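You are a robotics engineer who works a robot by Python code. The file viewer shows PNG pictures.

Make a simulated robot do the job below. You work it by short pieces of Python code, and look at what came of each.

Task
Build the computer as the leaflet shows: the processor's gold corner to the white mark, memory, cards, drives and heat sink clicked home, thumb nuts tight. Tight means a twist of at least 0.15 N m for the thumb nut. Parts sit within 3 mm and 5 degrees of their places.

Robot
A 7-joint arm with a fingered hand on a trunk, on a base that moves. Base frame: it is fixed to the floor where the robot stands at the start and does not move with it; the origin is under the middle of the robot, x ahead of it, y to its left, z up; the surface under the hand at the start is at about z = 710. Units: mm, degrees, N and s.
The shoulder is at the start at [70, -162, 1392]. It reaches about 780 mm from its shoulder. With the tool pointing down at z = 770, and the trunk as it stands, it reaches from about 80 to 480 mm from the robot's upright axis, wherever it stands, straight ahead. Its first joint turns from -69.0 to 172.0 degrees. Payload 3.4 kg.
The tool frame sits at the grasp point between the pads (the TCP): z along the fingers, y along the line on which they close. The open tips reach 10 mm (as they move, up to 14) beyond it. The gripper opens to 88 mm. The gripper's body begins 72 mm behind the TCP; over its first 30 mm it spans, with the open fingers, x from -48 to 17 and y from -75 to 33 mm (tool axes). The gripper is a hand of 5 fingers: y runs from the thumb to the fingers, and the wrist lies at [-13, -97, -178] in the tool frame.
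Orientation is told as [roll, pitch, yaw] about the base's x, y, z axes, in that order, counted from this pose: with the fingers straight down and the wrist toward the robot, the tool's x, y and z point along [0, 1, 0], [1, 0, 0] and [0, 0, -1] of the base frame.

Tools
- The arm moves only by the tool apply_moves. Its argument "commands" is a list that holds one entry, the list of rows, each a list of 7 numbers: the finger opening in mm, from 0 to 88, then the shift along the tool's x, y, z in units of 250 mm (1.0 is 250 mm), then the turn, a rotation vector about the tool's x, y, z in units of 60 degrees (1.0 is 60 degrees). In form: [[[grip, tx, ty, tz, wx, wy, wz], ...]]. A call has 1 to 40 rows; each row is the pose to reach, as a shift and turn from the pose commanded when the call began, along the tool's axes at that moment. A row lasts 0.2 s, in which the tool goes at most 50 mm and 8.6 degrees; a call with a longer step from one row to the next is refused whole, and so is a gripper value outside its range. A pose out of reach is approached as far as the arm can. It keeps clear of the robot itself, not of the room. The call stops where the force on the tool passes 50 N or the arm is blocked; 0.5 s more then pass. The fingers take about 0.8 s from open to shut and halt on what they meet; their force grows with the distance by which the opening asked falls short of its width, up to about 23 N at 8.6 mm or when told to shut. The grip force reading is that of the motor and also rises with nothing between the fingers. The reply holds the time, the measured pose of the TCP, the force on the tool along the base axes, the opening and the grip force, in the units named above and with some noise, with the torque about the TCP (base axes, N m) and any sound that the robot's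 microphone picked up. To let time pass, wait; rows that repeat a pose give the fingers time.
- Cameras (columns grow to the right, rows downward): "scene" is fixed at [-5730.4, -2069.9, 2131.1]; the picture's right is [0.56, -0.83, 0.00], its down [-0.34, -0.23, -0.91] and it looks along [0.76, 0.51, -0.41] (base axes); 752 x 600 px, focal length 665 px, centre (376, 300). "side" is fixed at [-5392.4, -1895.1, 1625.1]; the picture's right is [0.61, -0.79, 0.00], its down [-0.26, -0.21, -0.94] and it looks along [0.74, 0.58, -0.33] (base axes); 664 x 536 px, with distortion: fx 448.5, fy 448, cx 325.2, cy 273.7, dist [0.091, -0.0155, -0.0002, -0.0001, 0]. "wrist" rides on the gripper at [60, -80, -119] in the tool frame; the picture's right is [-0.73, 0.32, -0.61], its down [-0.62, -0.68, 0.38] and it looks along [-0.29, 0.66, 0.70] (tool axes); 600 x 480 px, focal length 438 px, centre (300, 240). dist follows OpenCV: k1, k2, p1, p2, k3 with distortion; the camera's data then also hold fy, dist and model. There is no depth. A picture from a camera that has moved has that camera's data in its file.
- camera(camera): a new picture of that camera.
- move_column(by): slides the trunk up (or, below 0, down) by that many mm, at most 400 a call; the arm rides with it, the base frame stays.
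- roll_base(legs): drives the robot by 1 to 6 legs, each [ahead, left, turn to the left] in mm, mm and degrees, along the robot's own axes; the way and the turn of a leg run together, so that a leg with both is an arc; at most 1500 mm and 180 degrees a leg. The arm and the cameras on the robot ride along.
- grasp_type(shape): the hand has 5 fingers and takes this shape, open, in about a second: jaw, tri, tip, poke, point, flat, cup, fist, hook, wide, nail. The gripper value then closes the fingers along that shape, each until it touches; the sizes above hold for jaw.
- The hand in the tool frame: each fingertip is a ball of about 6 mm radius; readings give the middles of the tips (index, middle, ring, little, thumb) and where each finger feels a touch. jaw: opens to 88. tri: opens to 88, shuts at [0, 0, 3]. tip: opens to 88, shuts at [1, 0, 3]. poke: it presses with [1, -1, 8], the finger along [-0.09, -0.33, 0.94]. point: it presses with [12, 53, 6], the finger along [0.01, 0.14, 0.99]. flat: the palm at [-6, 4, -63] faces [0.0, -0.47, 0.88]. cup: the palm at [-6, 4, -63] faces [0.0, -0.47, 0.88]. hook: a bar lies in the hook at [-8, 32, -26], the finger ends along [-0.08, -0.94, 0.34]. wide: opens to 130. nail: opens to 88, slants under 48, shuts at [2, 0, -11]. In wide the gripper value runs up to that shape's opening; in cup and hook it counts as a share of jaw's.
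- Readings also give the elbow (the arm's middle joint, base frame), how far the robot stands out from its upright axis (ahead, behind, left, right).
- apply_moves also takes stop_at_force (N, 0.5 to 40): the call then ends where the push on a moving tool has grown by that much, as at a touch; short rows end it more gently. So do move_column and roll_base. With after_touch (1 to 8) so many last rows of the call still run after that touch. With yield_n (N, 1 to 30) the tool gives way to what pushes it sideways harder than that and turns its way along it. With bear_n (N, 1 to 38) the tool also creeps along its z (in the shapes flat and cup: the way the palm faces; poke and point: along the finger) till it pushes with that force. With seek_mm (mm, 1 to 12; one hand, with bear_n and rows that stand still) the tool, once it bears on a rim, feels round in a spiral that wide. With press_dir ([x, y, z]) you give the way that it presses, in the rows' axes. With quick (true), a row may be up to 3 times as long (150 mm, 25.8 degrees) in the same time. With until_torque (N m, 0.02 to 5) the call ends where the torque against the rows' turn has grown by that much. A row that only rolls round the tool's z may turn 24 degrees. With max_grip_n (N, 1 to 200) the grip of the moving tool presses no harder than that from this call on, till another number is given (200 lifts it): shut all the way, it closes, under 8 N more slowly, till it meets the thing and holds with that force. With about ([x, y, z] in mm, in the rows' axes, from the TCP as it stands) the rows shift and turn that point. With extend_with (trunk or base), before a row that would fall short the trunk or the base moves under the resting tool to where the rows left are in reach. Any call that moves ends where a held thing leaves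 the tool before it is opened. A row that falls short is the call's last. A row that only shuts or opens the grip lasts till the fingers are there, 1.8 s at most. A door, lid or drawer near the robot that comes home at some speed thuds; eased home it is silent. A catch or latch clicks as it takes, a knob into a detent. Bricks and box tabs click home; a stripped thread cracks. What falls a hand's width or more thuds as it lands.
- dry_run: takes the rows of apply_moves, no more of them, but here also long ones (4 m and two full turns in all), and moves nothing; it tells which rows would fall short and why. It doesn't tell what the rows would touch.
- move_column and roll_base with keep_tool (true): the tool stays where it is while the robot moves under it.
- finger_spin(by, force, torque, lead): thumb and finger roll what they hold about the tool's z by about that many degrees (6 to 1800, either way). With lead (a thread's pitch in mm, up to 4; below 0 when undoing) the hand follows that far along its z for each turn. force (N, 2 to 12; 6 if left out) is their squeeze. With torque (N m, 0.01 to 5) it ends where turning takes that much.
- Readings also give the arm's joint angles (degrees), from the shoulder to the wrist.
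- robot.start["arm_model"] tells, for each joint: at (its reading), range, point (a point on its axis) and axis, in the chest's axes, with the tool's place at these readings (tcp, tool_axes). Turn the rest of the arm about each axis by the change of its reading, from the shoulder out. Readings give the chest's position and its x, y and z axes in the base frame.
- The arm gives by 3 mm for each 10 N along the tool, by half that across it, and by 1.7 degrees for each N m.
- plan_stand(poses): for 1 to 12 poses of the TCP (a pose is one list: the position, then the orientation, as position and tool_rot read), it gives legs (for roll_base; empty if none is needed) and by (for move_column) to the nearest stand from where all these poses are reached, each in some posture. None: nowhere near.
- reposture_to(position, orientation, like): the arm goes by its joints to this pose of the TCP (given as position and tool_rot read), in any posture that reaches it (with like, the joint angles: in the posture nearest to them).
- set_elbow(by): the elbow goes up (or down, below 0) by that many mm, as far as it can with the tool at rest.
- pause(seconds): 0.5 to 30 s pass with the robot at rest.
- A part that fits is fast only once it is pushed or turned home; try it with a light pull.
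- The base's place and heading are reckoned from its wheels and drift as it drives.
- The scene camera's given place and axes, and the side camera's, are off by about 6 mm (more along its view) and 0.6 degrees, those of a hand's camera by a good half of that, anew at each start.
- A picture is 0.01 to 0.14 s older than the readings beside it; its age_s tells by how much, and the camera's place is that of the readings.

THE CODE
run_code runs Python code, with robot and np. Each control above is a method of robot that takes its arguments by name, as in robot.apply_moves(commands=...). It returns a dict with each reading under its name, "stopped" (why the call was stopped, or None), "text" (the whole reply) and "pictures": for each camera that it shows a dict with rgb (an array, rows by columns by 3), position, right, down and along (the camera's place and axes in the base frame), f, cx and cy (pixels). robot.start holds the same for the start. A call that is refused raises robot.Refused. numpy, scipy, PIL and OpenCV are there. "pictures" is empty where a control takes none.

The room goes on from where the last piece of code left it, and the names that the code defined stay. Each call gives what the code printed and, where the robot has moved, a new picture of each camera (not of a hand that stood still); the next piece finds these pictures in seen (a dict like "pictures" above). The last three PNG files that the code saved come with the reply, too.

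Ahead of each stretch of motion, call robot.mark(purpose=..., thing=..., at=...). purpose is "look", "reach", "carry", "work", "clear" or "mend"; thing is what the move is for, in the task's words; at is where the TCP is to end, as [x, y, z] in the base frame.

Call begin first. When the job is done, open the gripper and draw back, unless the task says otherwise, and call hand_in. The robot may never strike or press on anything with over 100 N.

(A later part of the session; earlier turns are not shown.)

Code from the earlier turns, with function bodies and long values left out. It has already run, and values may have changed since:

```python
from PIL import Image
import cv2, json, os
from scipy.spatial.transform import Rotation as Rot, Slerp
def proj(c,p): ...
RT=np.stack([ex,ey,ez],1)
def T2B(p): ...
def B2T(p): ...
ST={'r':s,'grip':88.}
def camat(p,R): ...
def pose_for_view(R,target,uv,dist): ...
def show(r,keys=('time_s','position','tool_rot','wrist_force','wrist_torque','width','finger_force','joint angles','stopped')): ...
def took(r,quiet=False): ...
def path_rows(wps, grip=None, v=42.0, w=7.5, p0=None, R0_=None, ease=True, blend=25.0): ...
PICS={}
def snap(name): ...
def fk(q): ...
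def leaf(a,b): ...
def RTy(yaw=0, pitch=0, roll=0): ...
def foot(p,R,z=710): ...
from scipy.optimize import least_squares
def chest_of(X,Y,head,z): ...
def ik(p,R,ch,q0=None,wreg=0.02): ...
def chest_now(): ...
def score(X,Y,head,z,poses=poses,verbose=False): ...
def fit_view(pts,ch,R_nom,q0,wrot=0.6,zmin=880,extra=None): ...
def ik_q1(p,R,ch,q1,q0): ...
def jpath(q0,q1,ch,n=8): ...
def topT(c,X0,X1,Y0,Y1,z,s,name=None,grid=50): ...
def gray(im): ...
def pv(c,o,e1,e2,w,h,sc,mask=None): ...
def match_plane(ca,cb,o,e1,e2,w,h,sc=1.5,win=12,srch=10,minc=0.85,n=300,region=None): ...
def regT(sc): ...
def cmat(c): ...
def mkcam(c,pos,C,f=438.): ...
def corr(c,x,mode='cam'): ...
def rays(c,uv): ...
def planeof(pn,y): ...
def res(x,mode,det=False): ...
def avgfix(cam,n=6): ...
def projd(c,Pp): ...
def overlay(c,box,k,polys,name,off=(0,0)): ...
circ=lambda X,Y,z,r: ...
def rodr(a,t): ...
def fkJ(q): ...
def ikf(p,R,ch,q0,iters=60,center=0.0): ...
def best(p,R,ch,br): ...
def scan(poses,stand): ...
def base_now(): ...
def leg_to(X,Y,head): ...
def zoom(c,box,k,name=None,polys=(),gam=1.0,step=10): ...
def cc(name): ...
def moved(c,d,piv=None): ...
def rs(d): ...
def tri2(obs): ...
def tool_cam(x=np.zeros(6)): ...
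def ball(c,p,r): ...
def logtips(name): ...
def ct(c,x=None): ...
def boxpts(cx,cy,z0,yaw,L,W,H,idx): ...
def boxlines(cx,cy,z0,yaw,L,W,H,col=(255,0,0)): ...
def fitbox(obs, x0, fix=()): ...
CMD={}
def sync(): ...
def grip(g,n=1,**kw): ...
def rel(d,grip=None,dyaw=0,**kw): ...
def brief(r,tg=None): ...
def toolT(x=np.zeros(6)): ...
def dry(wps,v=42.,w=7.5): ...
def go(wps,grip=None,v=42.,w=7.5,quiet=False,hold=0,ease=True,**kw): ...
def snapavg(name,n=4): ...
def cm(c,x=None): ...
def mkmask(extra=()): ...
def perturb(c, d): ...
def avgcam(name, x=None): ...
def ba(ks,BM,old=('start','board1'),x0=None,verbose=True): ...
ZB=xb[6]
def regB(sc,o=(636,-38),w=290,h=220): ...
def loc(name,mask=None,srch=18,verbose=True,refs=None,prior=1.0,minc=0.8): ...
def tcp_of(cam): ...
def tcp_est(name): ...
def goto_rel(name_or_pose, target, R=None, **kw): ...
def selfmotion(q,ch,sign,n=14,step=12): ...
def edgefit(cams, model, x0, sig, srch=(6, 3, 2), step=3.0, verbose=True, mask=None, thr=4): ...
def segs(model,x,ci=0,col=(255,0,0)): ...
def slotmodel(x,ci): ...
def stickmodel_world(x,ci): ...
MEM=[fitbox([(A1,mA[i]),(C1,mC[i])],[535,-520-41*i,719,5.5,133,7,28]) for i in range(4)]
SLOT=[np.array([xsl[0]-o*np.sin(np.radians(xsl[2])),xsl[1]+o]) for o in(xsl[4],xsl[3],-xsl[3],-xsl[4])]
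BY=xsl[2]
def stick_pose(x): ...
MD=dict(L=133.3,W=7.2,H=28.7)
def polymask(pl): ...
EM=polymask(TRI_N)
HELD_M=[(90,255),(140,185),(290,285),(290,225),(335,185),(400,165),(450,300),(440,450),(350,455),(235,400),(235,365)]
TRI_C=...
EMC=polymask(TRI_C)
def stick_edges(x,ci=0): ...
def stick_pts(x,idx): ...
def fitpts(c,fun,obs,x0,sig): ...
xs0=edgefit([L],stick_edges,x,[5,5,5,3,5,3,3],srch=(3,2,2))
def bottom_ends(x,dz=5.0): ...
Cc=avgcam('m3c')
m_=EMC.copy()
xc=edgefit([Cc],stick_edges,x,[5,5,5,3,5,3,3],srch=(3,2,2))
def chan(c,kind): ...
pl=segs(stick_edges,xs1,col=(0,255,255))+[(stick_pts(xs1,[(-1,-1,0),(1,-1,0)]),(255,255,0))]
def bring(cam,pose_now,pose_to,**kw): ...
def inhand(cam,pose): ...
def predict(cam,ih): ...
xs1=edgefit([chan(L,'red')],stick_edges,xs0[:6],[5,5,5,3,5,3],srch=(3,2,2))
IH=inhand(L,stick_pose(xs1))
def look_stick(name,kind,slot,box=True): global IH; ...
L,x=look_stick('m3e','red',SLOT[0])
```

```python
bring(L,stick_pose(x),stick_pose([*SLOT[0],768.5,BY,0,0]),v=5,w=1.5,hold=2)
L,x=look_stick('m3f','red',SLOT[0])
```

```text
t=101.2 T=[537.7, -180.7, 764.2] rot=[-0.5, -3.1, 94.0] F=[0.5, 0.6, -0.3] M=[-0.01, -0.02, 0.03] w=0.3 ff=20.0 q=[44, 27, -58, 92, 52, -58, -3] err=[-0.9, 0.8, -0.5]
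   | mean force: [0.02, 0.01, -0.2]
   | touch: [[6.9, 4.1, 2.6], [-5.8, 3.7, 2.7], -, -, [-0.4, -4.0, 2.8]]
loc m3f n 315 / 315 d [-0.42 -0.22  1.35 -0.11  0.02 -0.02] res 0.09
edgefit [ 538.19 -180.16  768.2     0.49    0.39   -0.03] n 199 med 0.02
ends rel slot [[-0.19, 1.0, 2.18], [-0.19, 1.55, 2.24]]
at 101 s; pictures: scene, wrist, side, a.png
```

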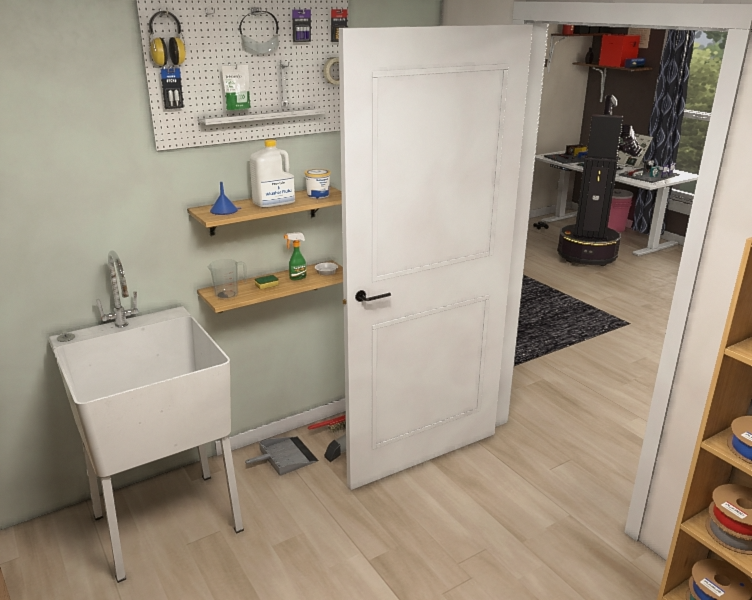

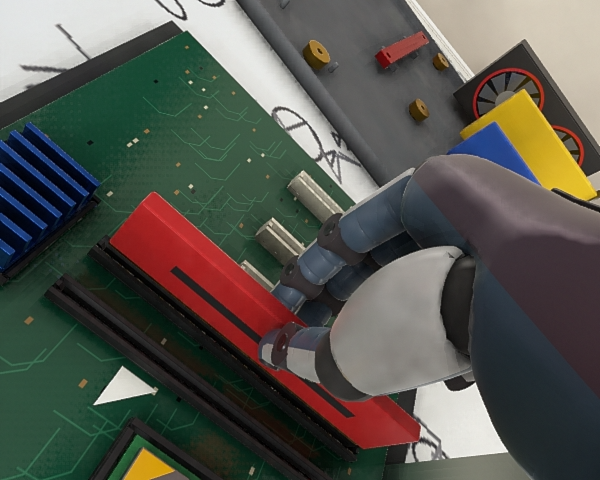

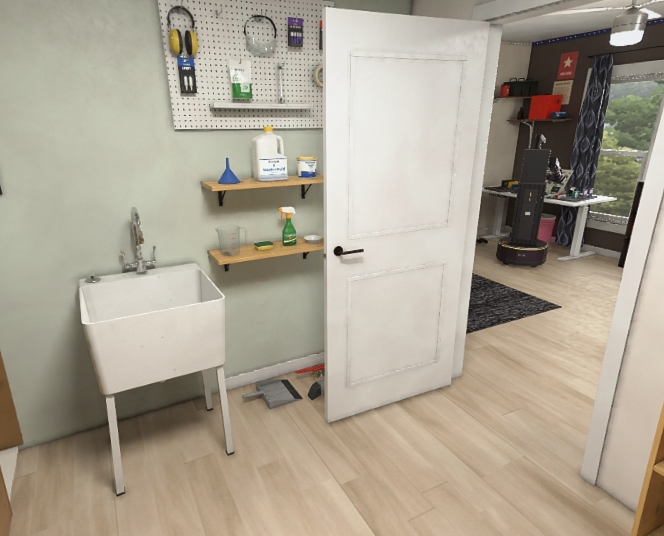

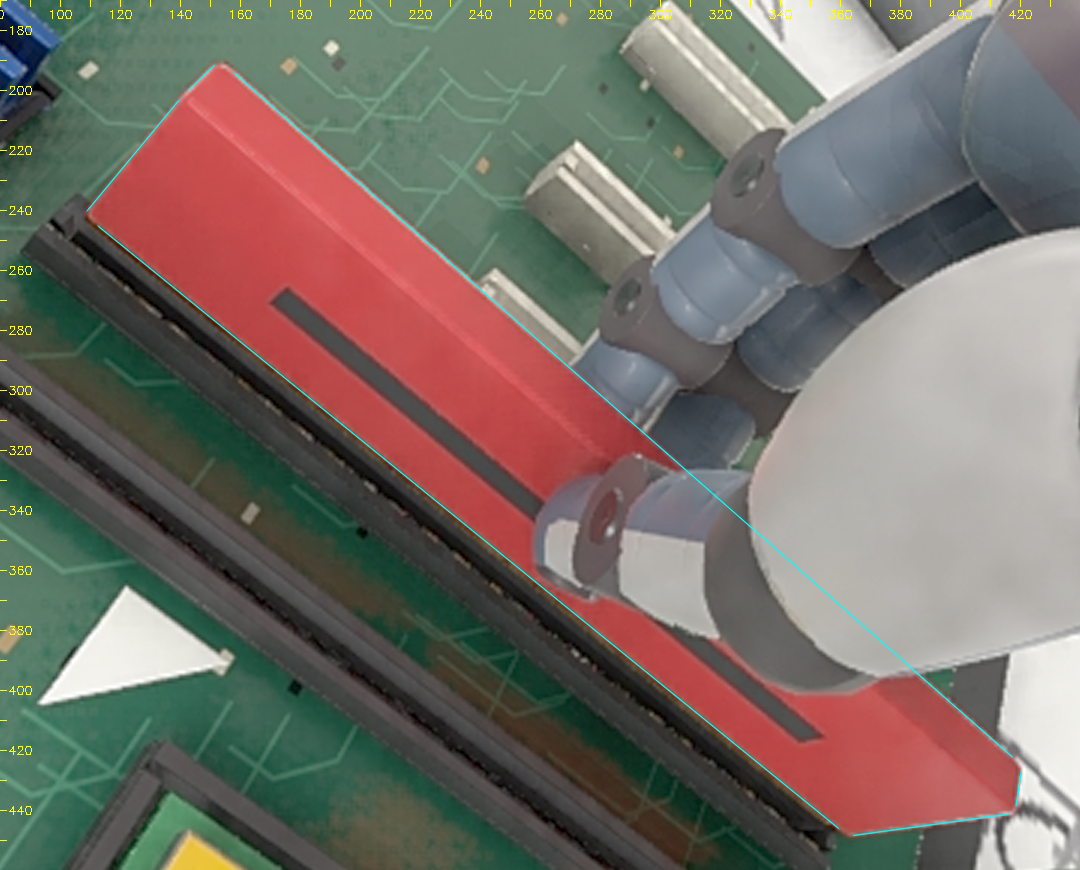

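```python
robot.mark(purpose='work',thing='memory stick (red)',at=(CMD['p']+[0,0,-7]).tolist())
rel([0.2,-1.2,-1.0],v=3,quiet=True)
r=rel([0,0,-12],v=2.5,stop_at_force=14)
L,x=look_stick('m3g','red',SLOT[0])
```

```text
t=103.1 T=[538.4, -181.8, 759.2] rot=[-0.7, -3.3, 94.1] F=[0.0, -1.8, 11.1] M=[-0.05, 0.01, 0.02] w=0.2 ff=19.8 q=[44, 26, -58, 91, 52, -56, -4] err=[-0.4, 0.9, 7.5]
   | touch: [[6.3, 3.1, 3.3], [-5.9, 1.9, 1.9], -, -, [-0.5, -4.0, 3.7]]
   | heard: snap
loc m3g n 333 / 333 d [ 0.38 -0.31 -0.26 -0.05  0.01 -0.01] res 0.1
edgefit [ 538.68 -180.95  762.18    0.02   -0.19   -0.32] n 198 med 0.07
ends rel slot [[0.48, 0.4, -4.17], [0.48, -0.13, -3.44]]
at 103 s; pictures: scene, wrist, side, a.png
```

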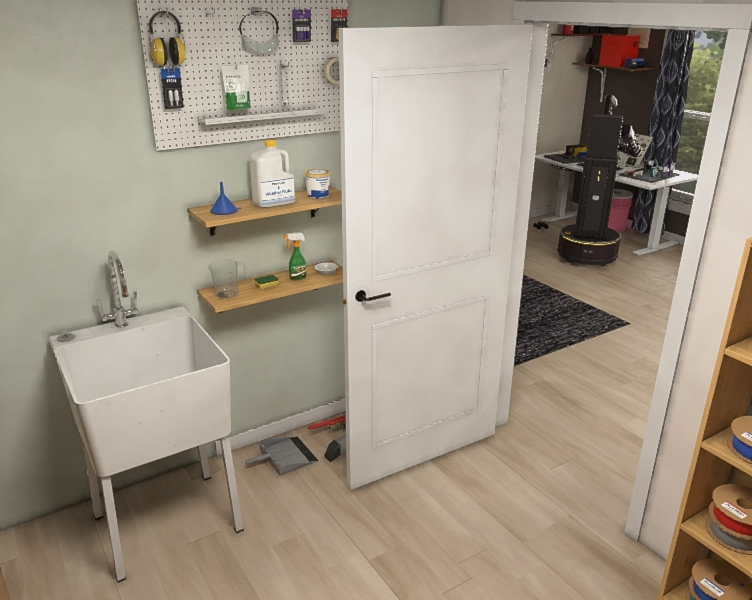

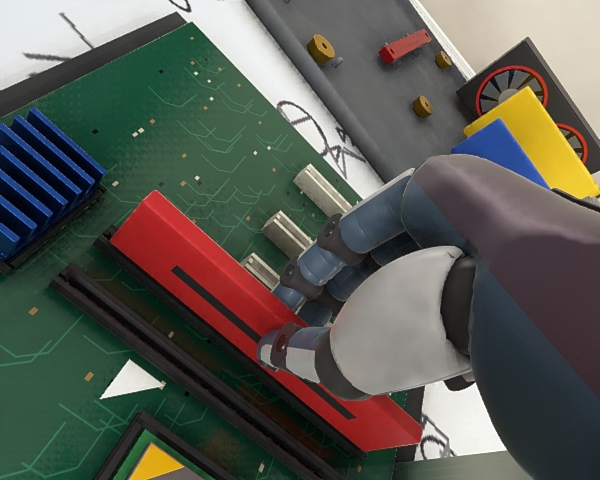

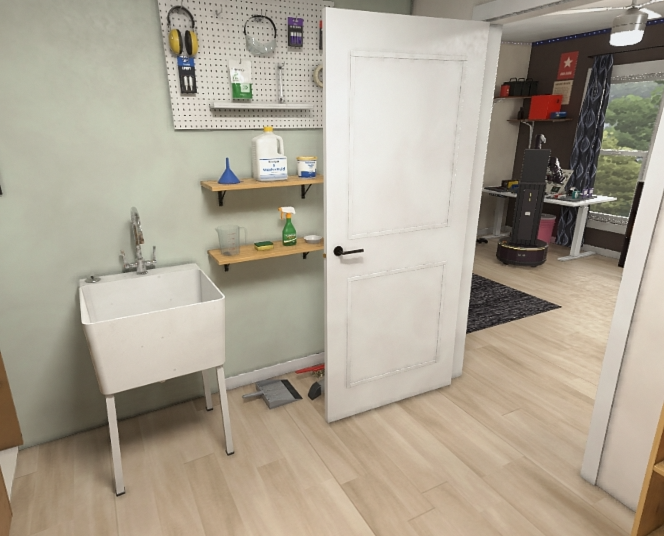

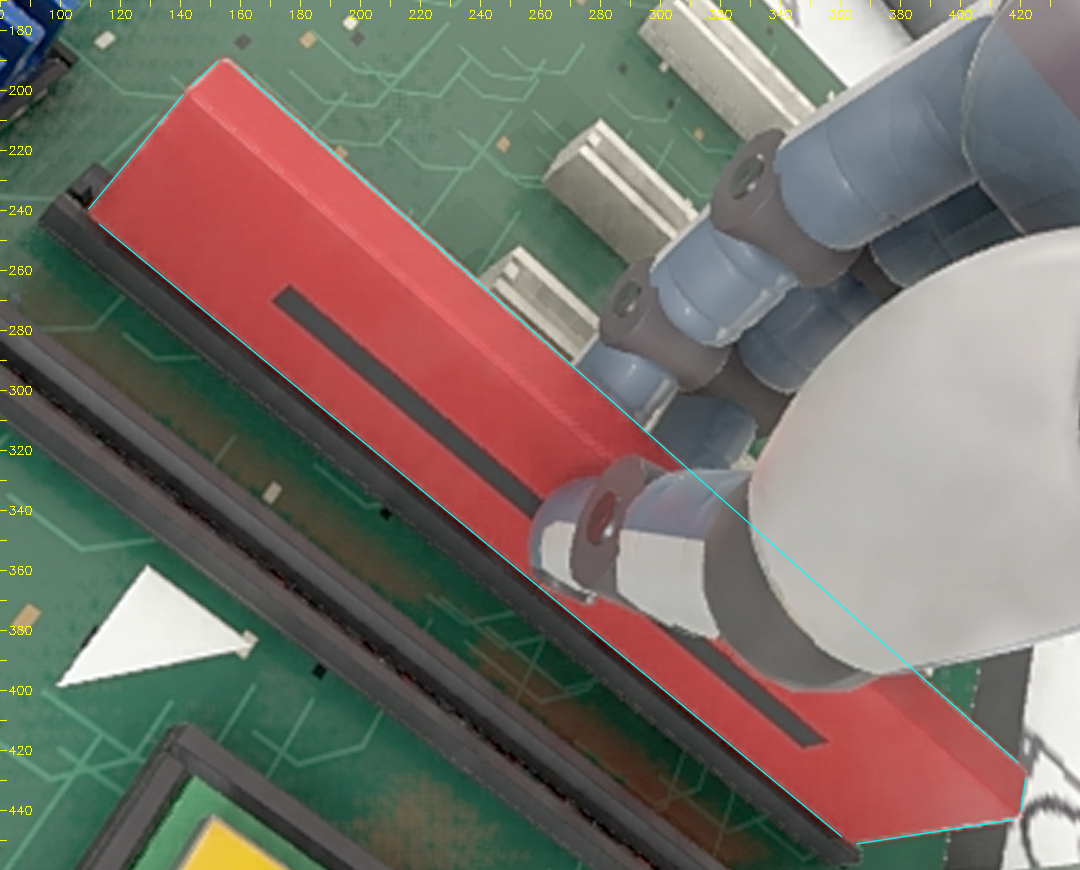

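```python
def pull_check(extra=3.0):
    dz=ST['r']['position'][2]-CMD['p'][2]
    r=rel([0,0,dz+extra],v=4,hold=2); return r
r=pull_check()
```

```text
t=104.4 T=[538.3, -181.7, 760.3] rot=[-0.5, -3.0, 94.0] F=[0.2, 2.0, -7.0] M=[-0.02, 0.02, -0.01] w=0.1 ff=19.8 q=[44, 27, -58, 92, 52, -57, -4] err=[-0.5, 1.0, -1.9]
   | mean force: [0.7, 2.36, -5.3]
   | touch: [[7.0, 3.5, 3.2], [-6.7, 3.2, 3.6], -, -, [-0.1, -3.2, 3.8]]
at 104 s; pictures: scene, wrist, side
```

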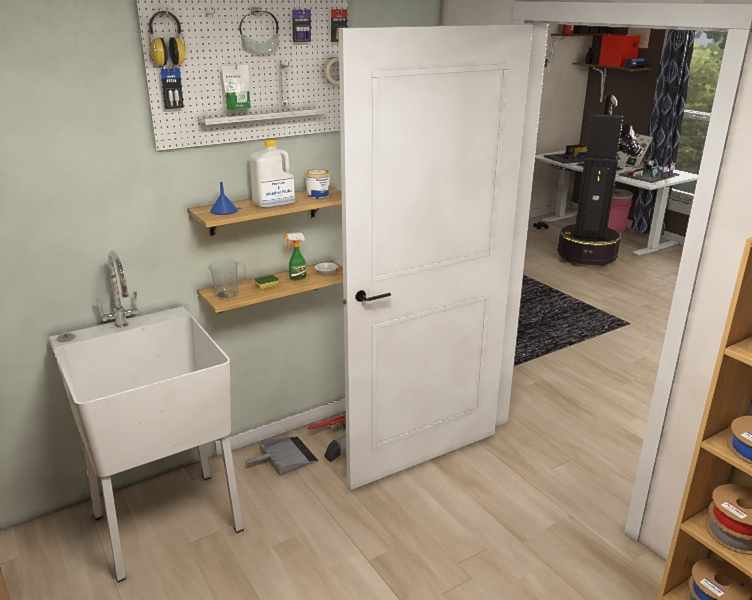

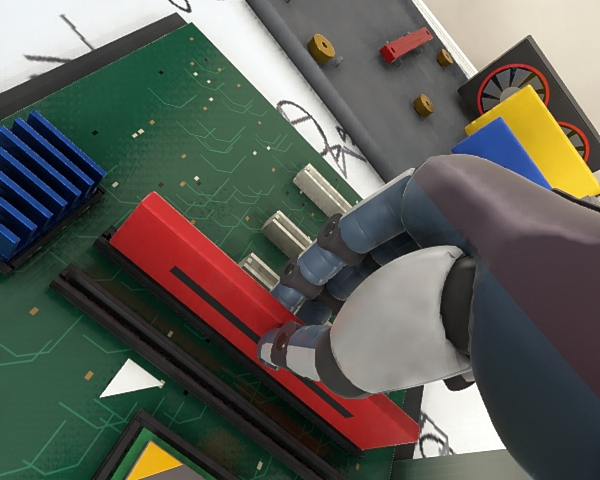

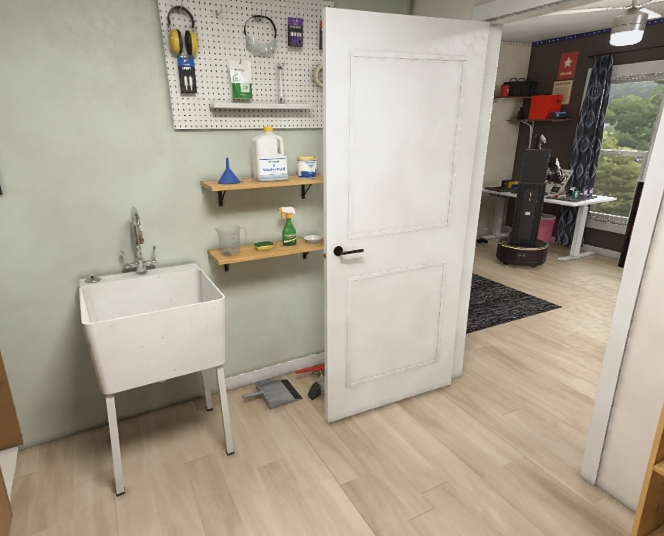

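```python
def holder_mask(c,m,base):
    mk=base.copy(); pts=proj(c,boxpts(m[0],m[1],714,m[3],78,26,16,[(i,j,k) for i in(-1,1) for j in(-1,0) for k in(0,1)]))
    cv2.fillConvexPoly(mk,cv2.convexHull(pts.astype(np.int32)),0); return mk
def to_stick(i,kind,name,opening=18):
    m=MEM[i]; p=CMD['p'].copy()
    robot.mark(purpose='clear',thing='memory stick',at=(p+[0,0,30]).tolist())
    grip(opening,n=1)
    robot.mark(purpose='reach',thing=f'memory stick ({kind})',at=T2B([m[0],m[1],747]).tolist())
    t=B2T(p)
    go([(p+[0,0,22],None,opening+2),(T2B([t[0],t[1]-50,805]),RTy(93),24),(T2B([m[0],m[1]+40,800]),RTy(98),24),(T2B([m[0]+1,m[1],772]),RTy(98.3),24)],hold=2)
    c=snapavg(name); C=avgcam(name); C['emask']=holder_mask(C,m,EM)
    x=edgefit([chan(C,kind)],stick_edges,[m[0]+0.7,m[1],749.7,m[3],0,0],[3,3,0.7,1.0,3,0.2],srch=(6,3,2))
    zoom(C,(60,180,420,470),3,'a.png',gam=0.7,polys=segs(stick_edges,x,col=(0,255,255)))
    print(B2T(tcp_est(name)[0]).round(2)); return x
xm=to_stick(2,'white','m2a')
```

```text
t=107.0 T=[537.9, -181.9, 760.2] rot=[-0.5, -3.1, 94.1] F=[0.3, 0.5, -0.7] M=[0.0, -0.01, -0.02] w=16.7 ff=0.1 q=[44, 27, -58, 92, 52, -57, -4]
   | mean force: [0.39, 0.47, -0.48]
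t=110.6 T=[540.6, -606.3, 772.8] rot=[-0.2, 0.0, 98.0] F=[0.2, -0.6, -0.1] M=[0.01, -0.04, 0.01] w=23.7 ff=0.1 q=[29, 104, -82, 122, 136, -17, -89] err=[-4.3, -0.8, 0.8]
   | mean force: [0.24, -0.24, 0.02]
edgefit [ 545.98 -604.33  749.41    5.56   -3.35   -0.05] n 108 med 0.01
[ 541.17 -606.06  773.5 ]
at 111 s; pictures: scene, wrist, side, a.png
```

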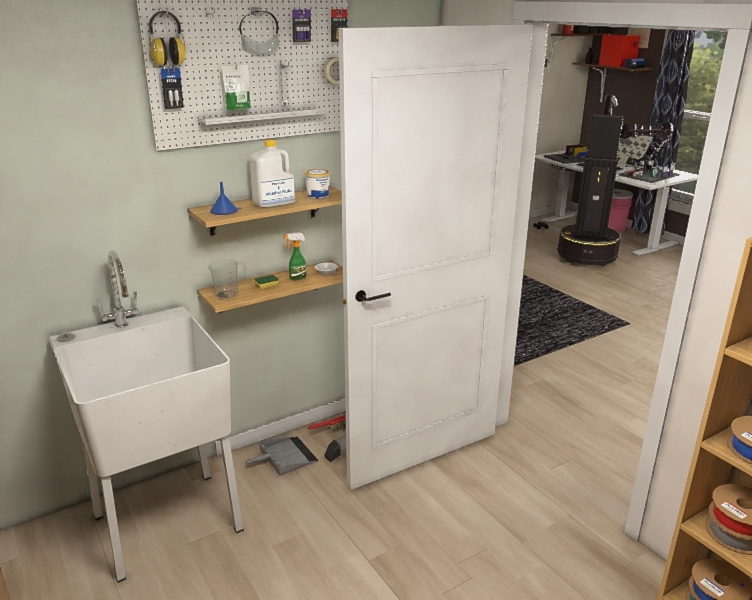

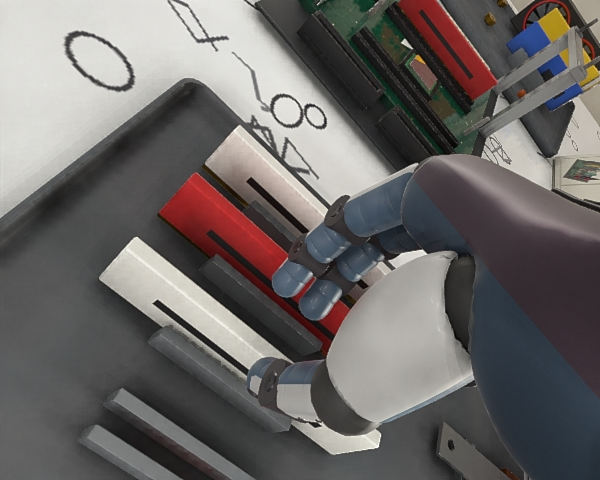

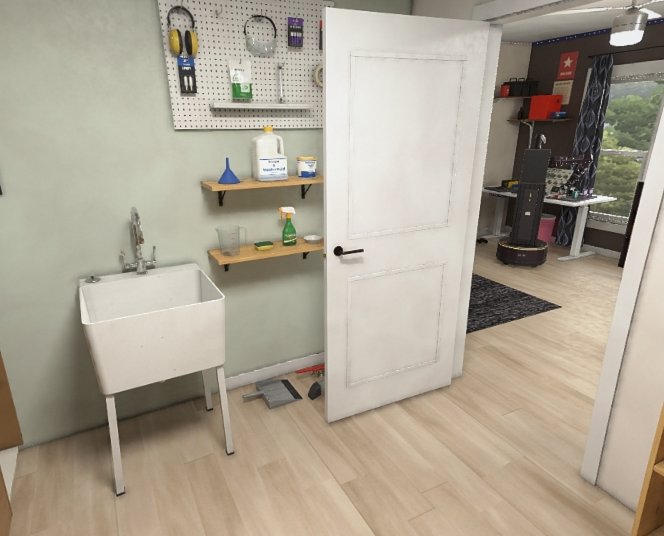

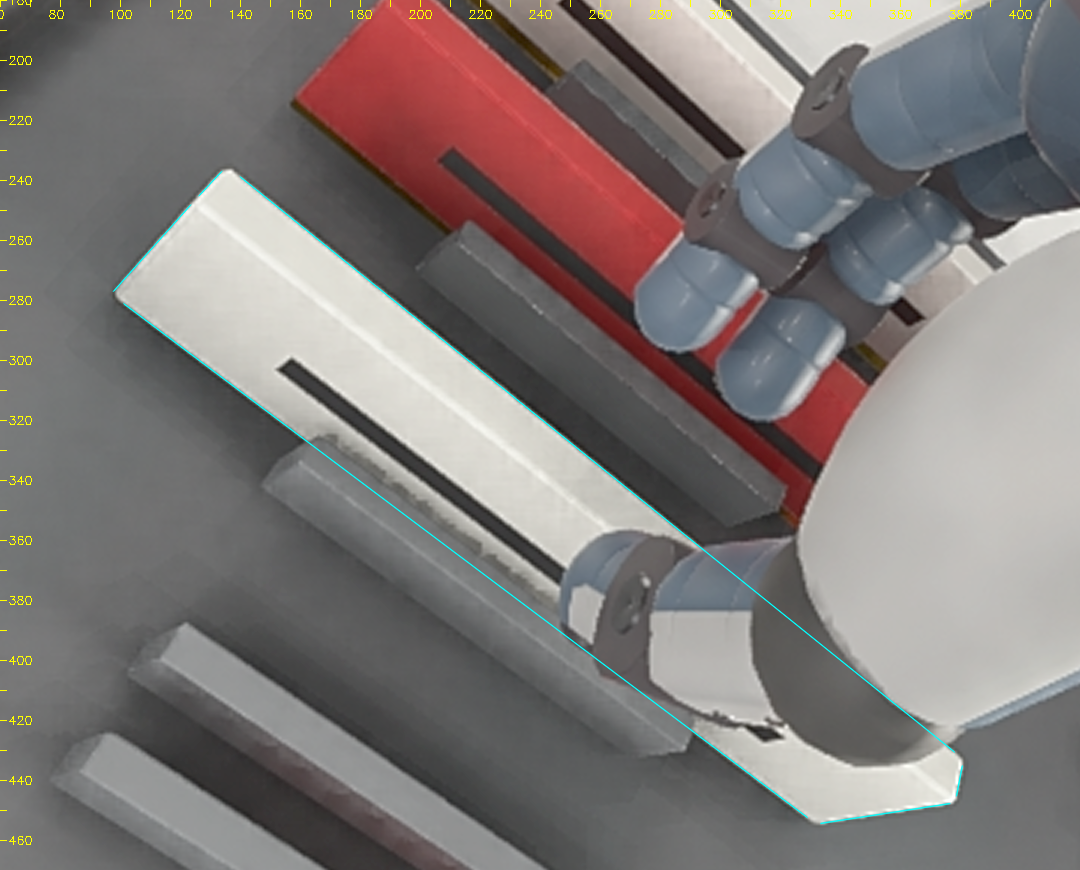

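```python
def take_stick(xm,name,kind,slot,ytrim=0.0):
    global IH
    o,R=stick_pose(xm); bot=o+R@np.array([0,0,-34]); tg=(o+bot)/2
    goto_rel(name,[tg[0]+0.3,tg[1]-0.7+ytrim,xm[2]-2.4],RTy(90+xm[3]+3),grip=18,v=10,stop_at_force=3,hold=1)
    r=grip(0,n=2,max_grip_n=20)
    if not(r['finger_force']>10): raise RuntimeError('no grip')
    c=snapavg(name+'g'); C=avgcam(name+'g'); C['emask']=holder_mask(C,[xm[0],xm[1],0,xm[3]],EMC)
    x=edgefit([chan(C,kind)],stick_edges,xm,[3,3,1.5,2,5,1],srch=(7,4,2)); IH=inhand(C,stick_pose(x))
    p=CMD['p'].copy(); t=B2T(p)
    robot.mark(purpose='carry',thing=f'memory stick ({kind})',at=T2B([*slot,759]).tolist())
    go([(p+[0,0,18],None)],v=14,quiet=True)
    Rs=RTy(93.5)
    go([(p+[0,0,45],None),(T2B([t[0],t[1]+45,812]),RTy(97)),(T2B([slot[0],slot[1]-45,815]),Rs),(T2B([slot[0],slot[1]-1,800]),Rs),(T2B([slot[0],slot[1]-1,774]),Rs)],v=36,hold=3)
take_stick(xm,'m2a','white',SLOT[1])
def look_stick(name,kind,slot,srch=(8,4,2)):
    global IH
    c=snapavg(name); L=loc(name,mkmask([HELD_M])); L['emask']=EMC
    x=predict(L,IH)
    for k in range(2): x=edgefit([chan(L,kind)],stick_edges,x,[3,3,3,2,4,2],srch=srch if k==0 else (3,2),verbose=k==1)
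    IH=inhand(L,stick_pose(x))
    e=bottom_ends(x); print('ends rel slot',[np.round([e[i][0]-slot[0]-(-66,66)[i],e[i][1]-slot[1]-(-66,66)[i]*np.sin(np.radians(BY)),e[i][2]-ZB-6],2).tolist() for i in(0,1)])
    zoom(L,(80,170,440,460),3,'a.png',gam=0.6,polys=segs(stick_edges,x,col=(0,160,255)))
    return L,x
L,x=look_stick('m2b','white',SLOT[1])
```

```text
t=112.5 T=[546.3, -606.1, 744.9] rot=[0.0, 0.2, 98.5] F=[0.4, 1.1, -0.1] M=[-0.0, 0.01, -0.02] w=17.3 ff=0.0 q=[31, 99, -85, 117, 138, -17, -94] err=[-3.8, -0.6, -0.6]
t=113.8 T=[548.5, -606.2, 745.8] rot=[0.0, 0.2, 98.4] F=[0.5, 1.1, -0.6] M=[0.05, -0.03, -0.08] w=0.3 ff=20.2 q=[31, 99, -85, 117, 138, -17, -93]
   | mean force: [0.17, -0.13, 0.53]
   | touch: [[13.0, 2.9, 2.8], [-10.3, 2.4, 3.0], -, -, [1.6, -5.1, 2.8]]
edgefit [ 544.73 -604.96  750.08    6.46   -3.45   -0.29] n 131 med 0.01
t=119.0 T=[538.3, -201.4, 775.3] rot=[0.2, 0.1, 93.4] F=[-0.1, -1.1, 0.1] M=[-0.01, -0.02, 0.01] w=0.1 ff=20.1 q=[42, 28, -53, 96, 52, -65, -3] err=[-0.2, 1.9, 1.3]
   | mean force: [-0.22, -0.18, -0.57]
   | touch: [[3.3, 5.5, 2.8], [-3.9, 3.1, 3.2], -, -, [2.5, -4.0, 3.9]]
loc m2b n 372 / 372 d [ 0.19 -0.   -1.16 -0.02  0.   -0.  ] res 0.09
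edgefit [ 536.92 -200.91  777.95    2.46   -2.4     0.34] n 111 med 1.09
ends rel slot [[-1.65, -2.67, 12.39], [-1.77, 2.4, 11.6]]
at 119 s; pictures: scene, wrist, side, a.png
```

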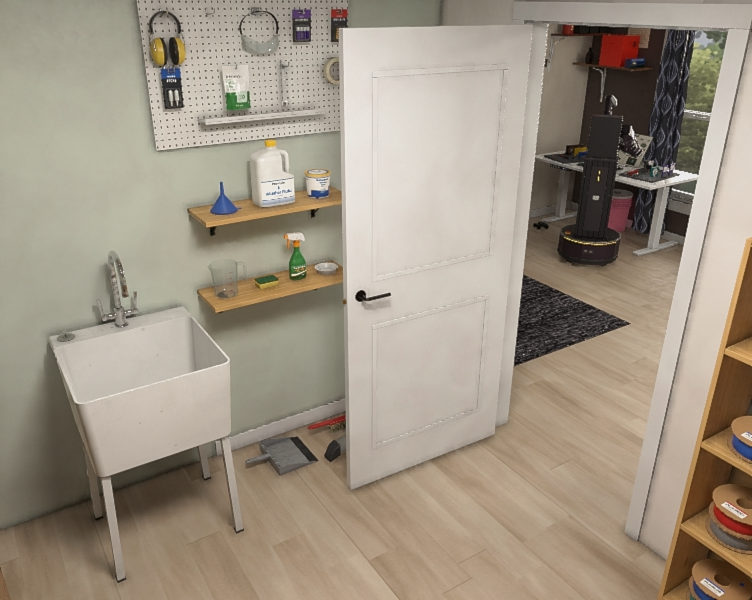

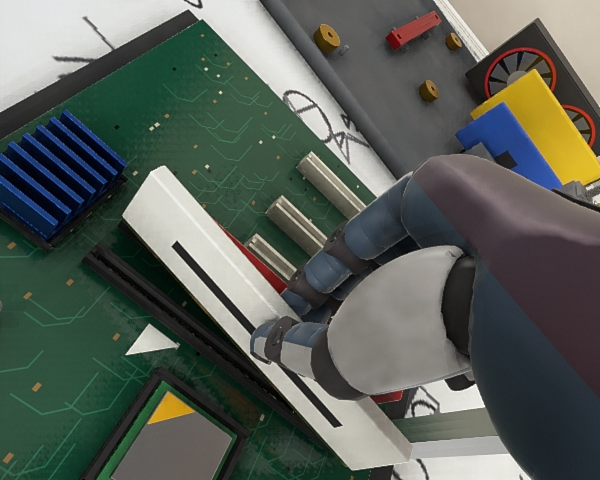

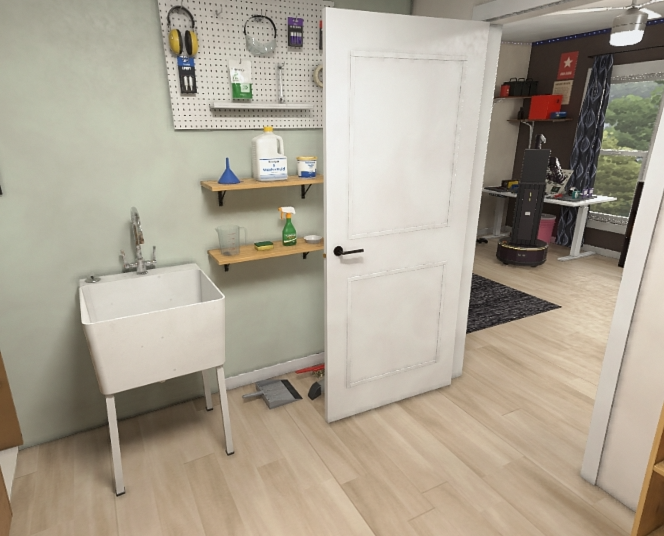

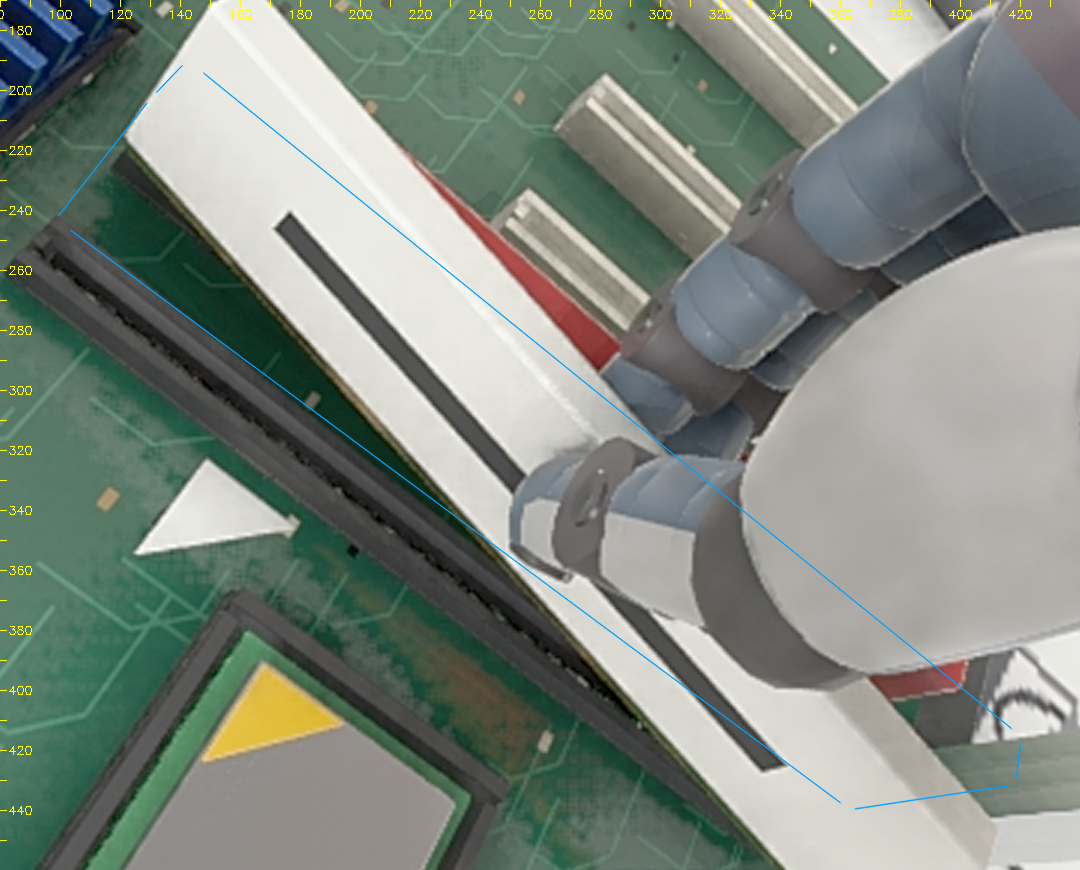

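```python
print(ST['r']['fingertips'],PICS['m2ag']['tips'].tolist())
HELD_M2=[(90,255),(110,200),(160,155),(290,275),(290,225),(335,185),(400,165),(450,300),(440,479),(335,479),(235,400),(235,365)]
L=loc('m2b',mkmask([HELD_M2]))
EMC2=polymask([(600,170),(470,148),(425,148),(400,165),(340,200),(315,215),(278,262),(268,290),(300,312),(262,318),(246,345),(252,368),(310,388),(335,405),(370,406),(395,398),(445,390),(470,395),(530,480),(600,480)]); L['emask']=EMC2
x=fitpts(L,stick_pts,{(-1,1,0):(163.5,164.5),(-1,-1,1):(121.3,215),(1,1,0):(412.5,443),(1,-1,0):(409.5,460),(1,-1,1):(350,471)},[538,-201,778,-10,0,0,29.4],[9,9,9,9,5,5,0.1])[:6]
x=edgefit([chan(L,'white')],stick_edges,x,[3,3,3,2,4,2],srch=(3,2,2)); print(np.round(bottom_ends(x),1))
IH=inhand(L,stick_pose(x))
zoom(L,(80,150,440,480),3,'a.png',gam=0.6,polys=segs(stick_edges,x,col=(0,160,255)))
```

```text
[[3.0, 7.1, 3.7], [-5.9, 4.2, 1.6], [-21.4, -4.3, -54.6], [-31.2, -3.7, -60.1], [3.7, -7.0, 3.7]] [[12.4, 6.7, 3.4], [-9.8, 5.6, 2.6], [-20.6, -5.2, -50.4], [-30.3, -5.5, -55.1], [2.2, -7.9, 3.3]]
loc m2b n 363 / 364 d [ 0.2   0.   -1.14 -0.03  0.01 -0.  ] res 0.08
pts [ 532.66 -199.    776.97  -12.     -4.37   -3.92   29.43] [ 0.6 -0.6 -0.6  0.6  0.3  1.  -1.5 -0.7  1.3 -0.2]
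edgefit [ 533.07 -200.    777.62  -11.58   -2.82   -3.19] n 213 med 0.0
[[ 470.  -188.8  739.6]
 [ 599.2 -215.3  747. ]]
at 119 s; pictures: a.png
```

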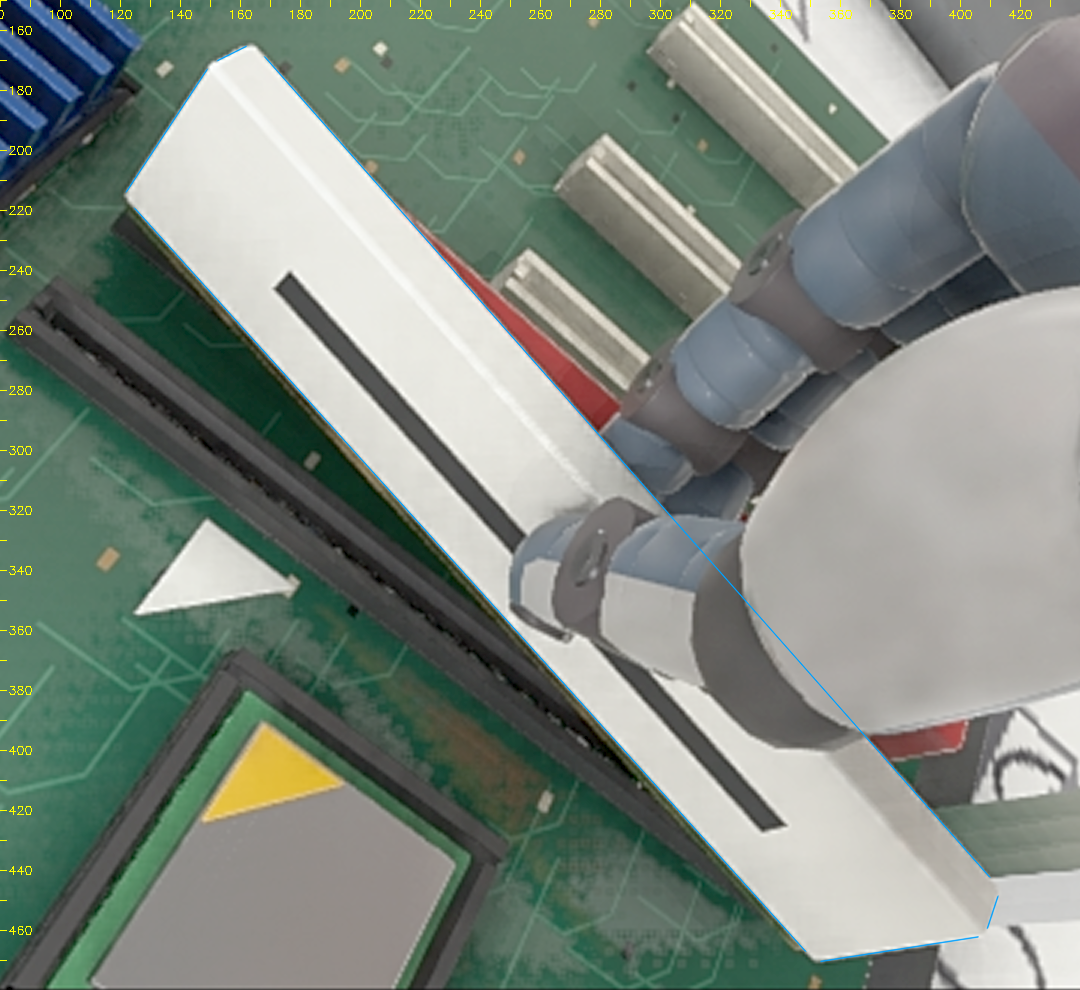

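```python
robot.mark(purpose='mend',thing='memory stick (white)',at=CMD['p'].tolist())
r=grip(0,n=3,max_grip_n=12); print(r['fingertips'])
c=snapavg('m2c'); zoom(c,(80,150,440,480),3,'a.png',gam=0.6)
```

```text
t=120.1 T=[538.4, -201.2, 775.2] rot=[0.2, 0.1, 93.4] F=[0.1, 0.4, 0.6] M=[0.04, -0.01, 0.02] w=0.5 ff=12.4 q=[42, 28, -53, 96, 52, -65, -3]
   | mean force: [-0.02, 0.01, -0.57]
   | touch: [[7.4, 3.1, 3.2], [-7.3, 4.2, 3.3], -, -, [1.5, -3.4, 2.7]]
[[7.9, 6.3, 4.2], [-6.6, 7.9, 3.2], [-21.4, -4.3, -54.6], [-31.2, -3.7, -60.1], [1.3, -7.1, 2.9]]
at 120 s; pictures: scene, wrist, side, a.png
```

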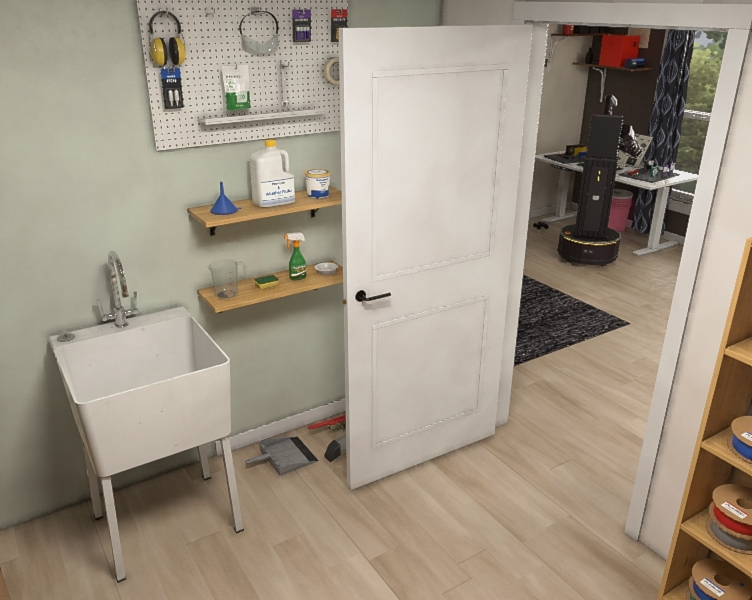

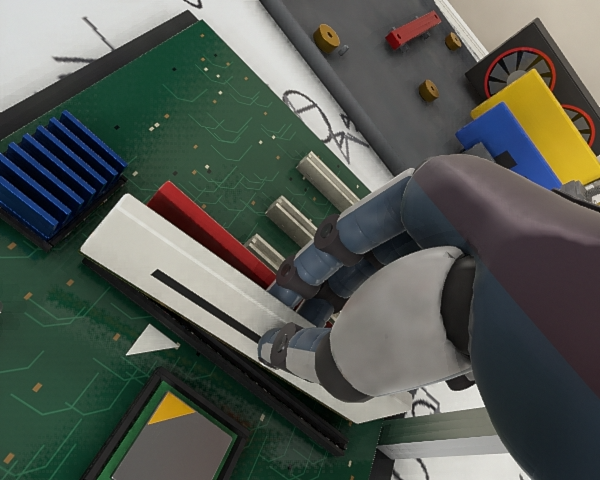

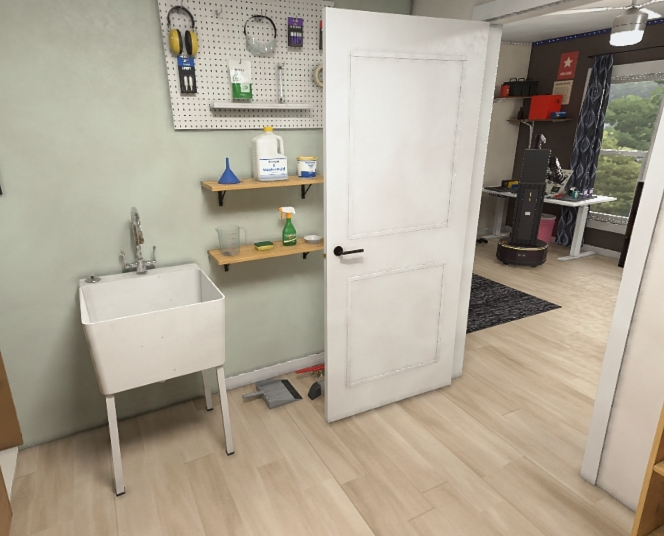

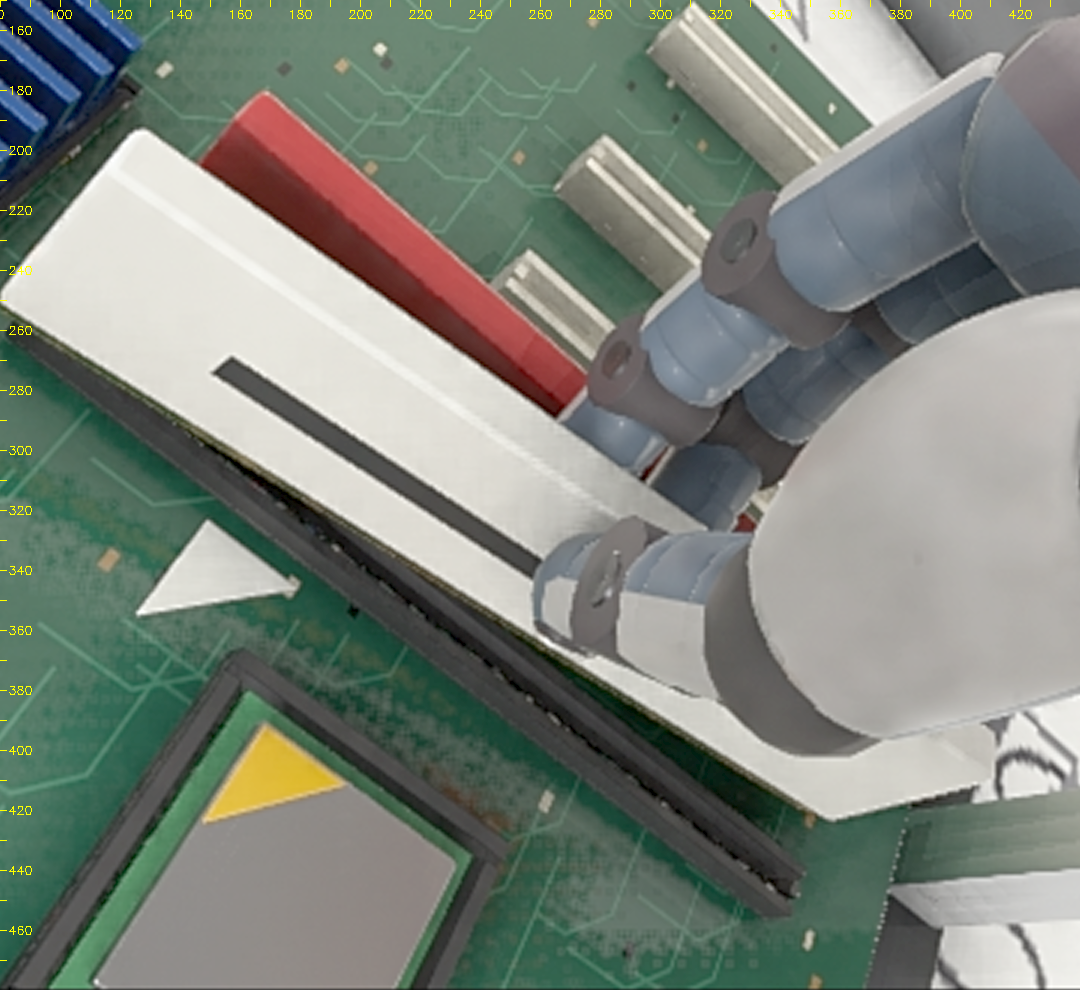

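```python
HELD_M=[(70,255),(125,180),(160,170),(290,275),(290,225),(335,185),(400,165),(450,300),(440,460),(345,460),(235,400),(225,365)]
L=loc('m2c',mkmask([HELD_M])); L['emask']=EMC
x=fitpts(L,stick_pts,{(-1,1,0):(127,191.5),(-1,-1,1):(79.5,248.5),(1,-1,0):(409.5,410.5),(1,-1,1):(357,424)},[534,-201,778,5,0,0,29.4],[9,9,9,9,5,5,0.1])[:6]
x=edgefit([chan(L,'white')],stick_edges,x,[3,3,3,2,4,2],srch=(3,2,2)); print(np.round(bottom_ends(x),1))
IH=inhand(L,stick_pose(x))
robot.mark(purpose='carry',thing='memory stick (white)',at=T2B([*SLOT[1],759]).tolist())
bring(L,stick_pose(x),stick_pose([*SLOT[1],769.0,BY,0,0]),v=5,w=1.5,hold=2)
L,x=look_stick('m2d','white',SLOT[1])
```

```text
loc m2c n 360 / 360 d [-0.08 -0.24 -1.06  0.02 -0.01 -0.04] res 0.09
pts [ 533.86 -199.65  776.77    7.44   -5.82    2.08   29.36] [-0.3 -0.2  0.5  0.2  0.8  0.  -1.  -0.1]
edgefit [ 533.71 -200.39  778.23    8.06   -6.13    2.57] n 175 med 0.02
[[ 467.4 -213.5  747. ]
 [ 598.  -195.   741.1]]
t=122.2 T=[542.4, -204.9, 767.1] rot=[-2.1, -6.1, 85.6] F=[0.8, 0.2, 0.0] M=[0.02, -0.0, -0.03] w=0.5 ff=11.6 q=[36, 29, -51, 101, 40, -59, 6] err=[-0.9, 0.5, 2.3]
   | mean force: [-0.16, -0.08, -0.95]
   | touch: [[6.8, 2.7, 2.2], [-7.7, 4.5, 2.6], -, -, [1.3, -3.5, 3.1]]
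loc m2d n 361 / 361 d [ 0.01 -0.32 -0.15  0.    0.03 -0.04] res 0.09
edgefit [ 538.1  -203.85  769.39    0.45   -0.15   -0.41] n 175 med 0.01
ends rel slot [[-0.14, -1.95, 2.93], [-0.14, -1.5, 3.87]]
at 122 s; pictures: scene, wrist, side, a.png
```

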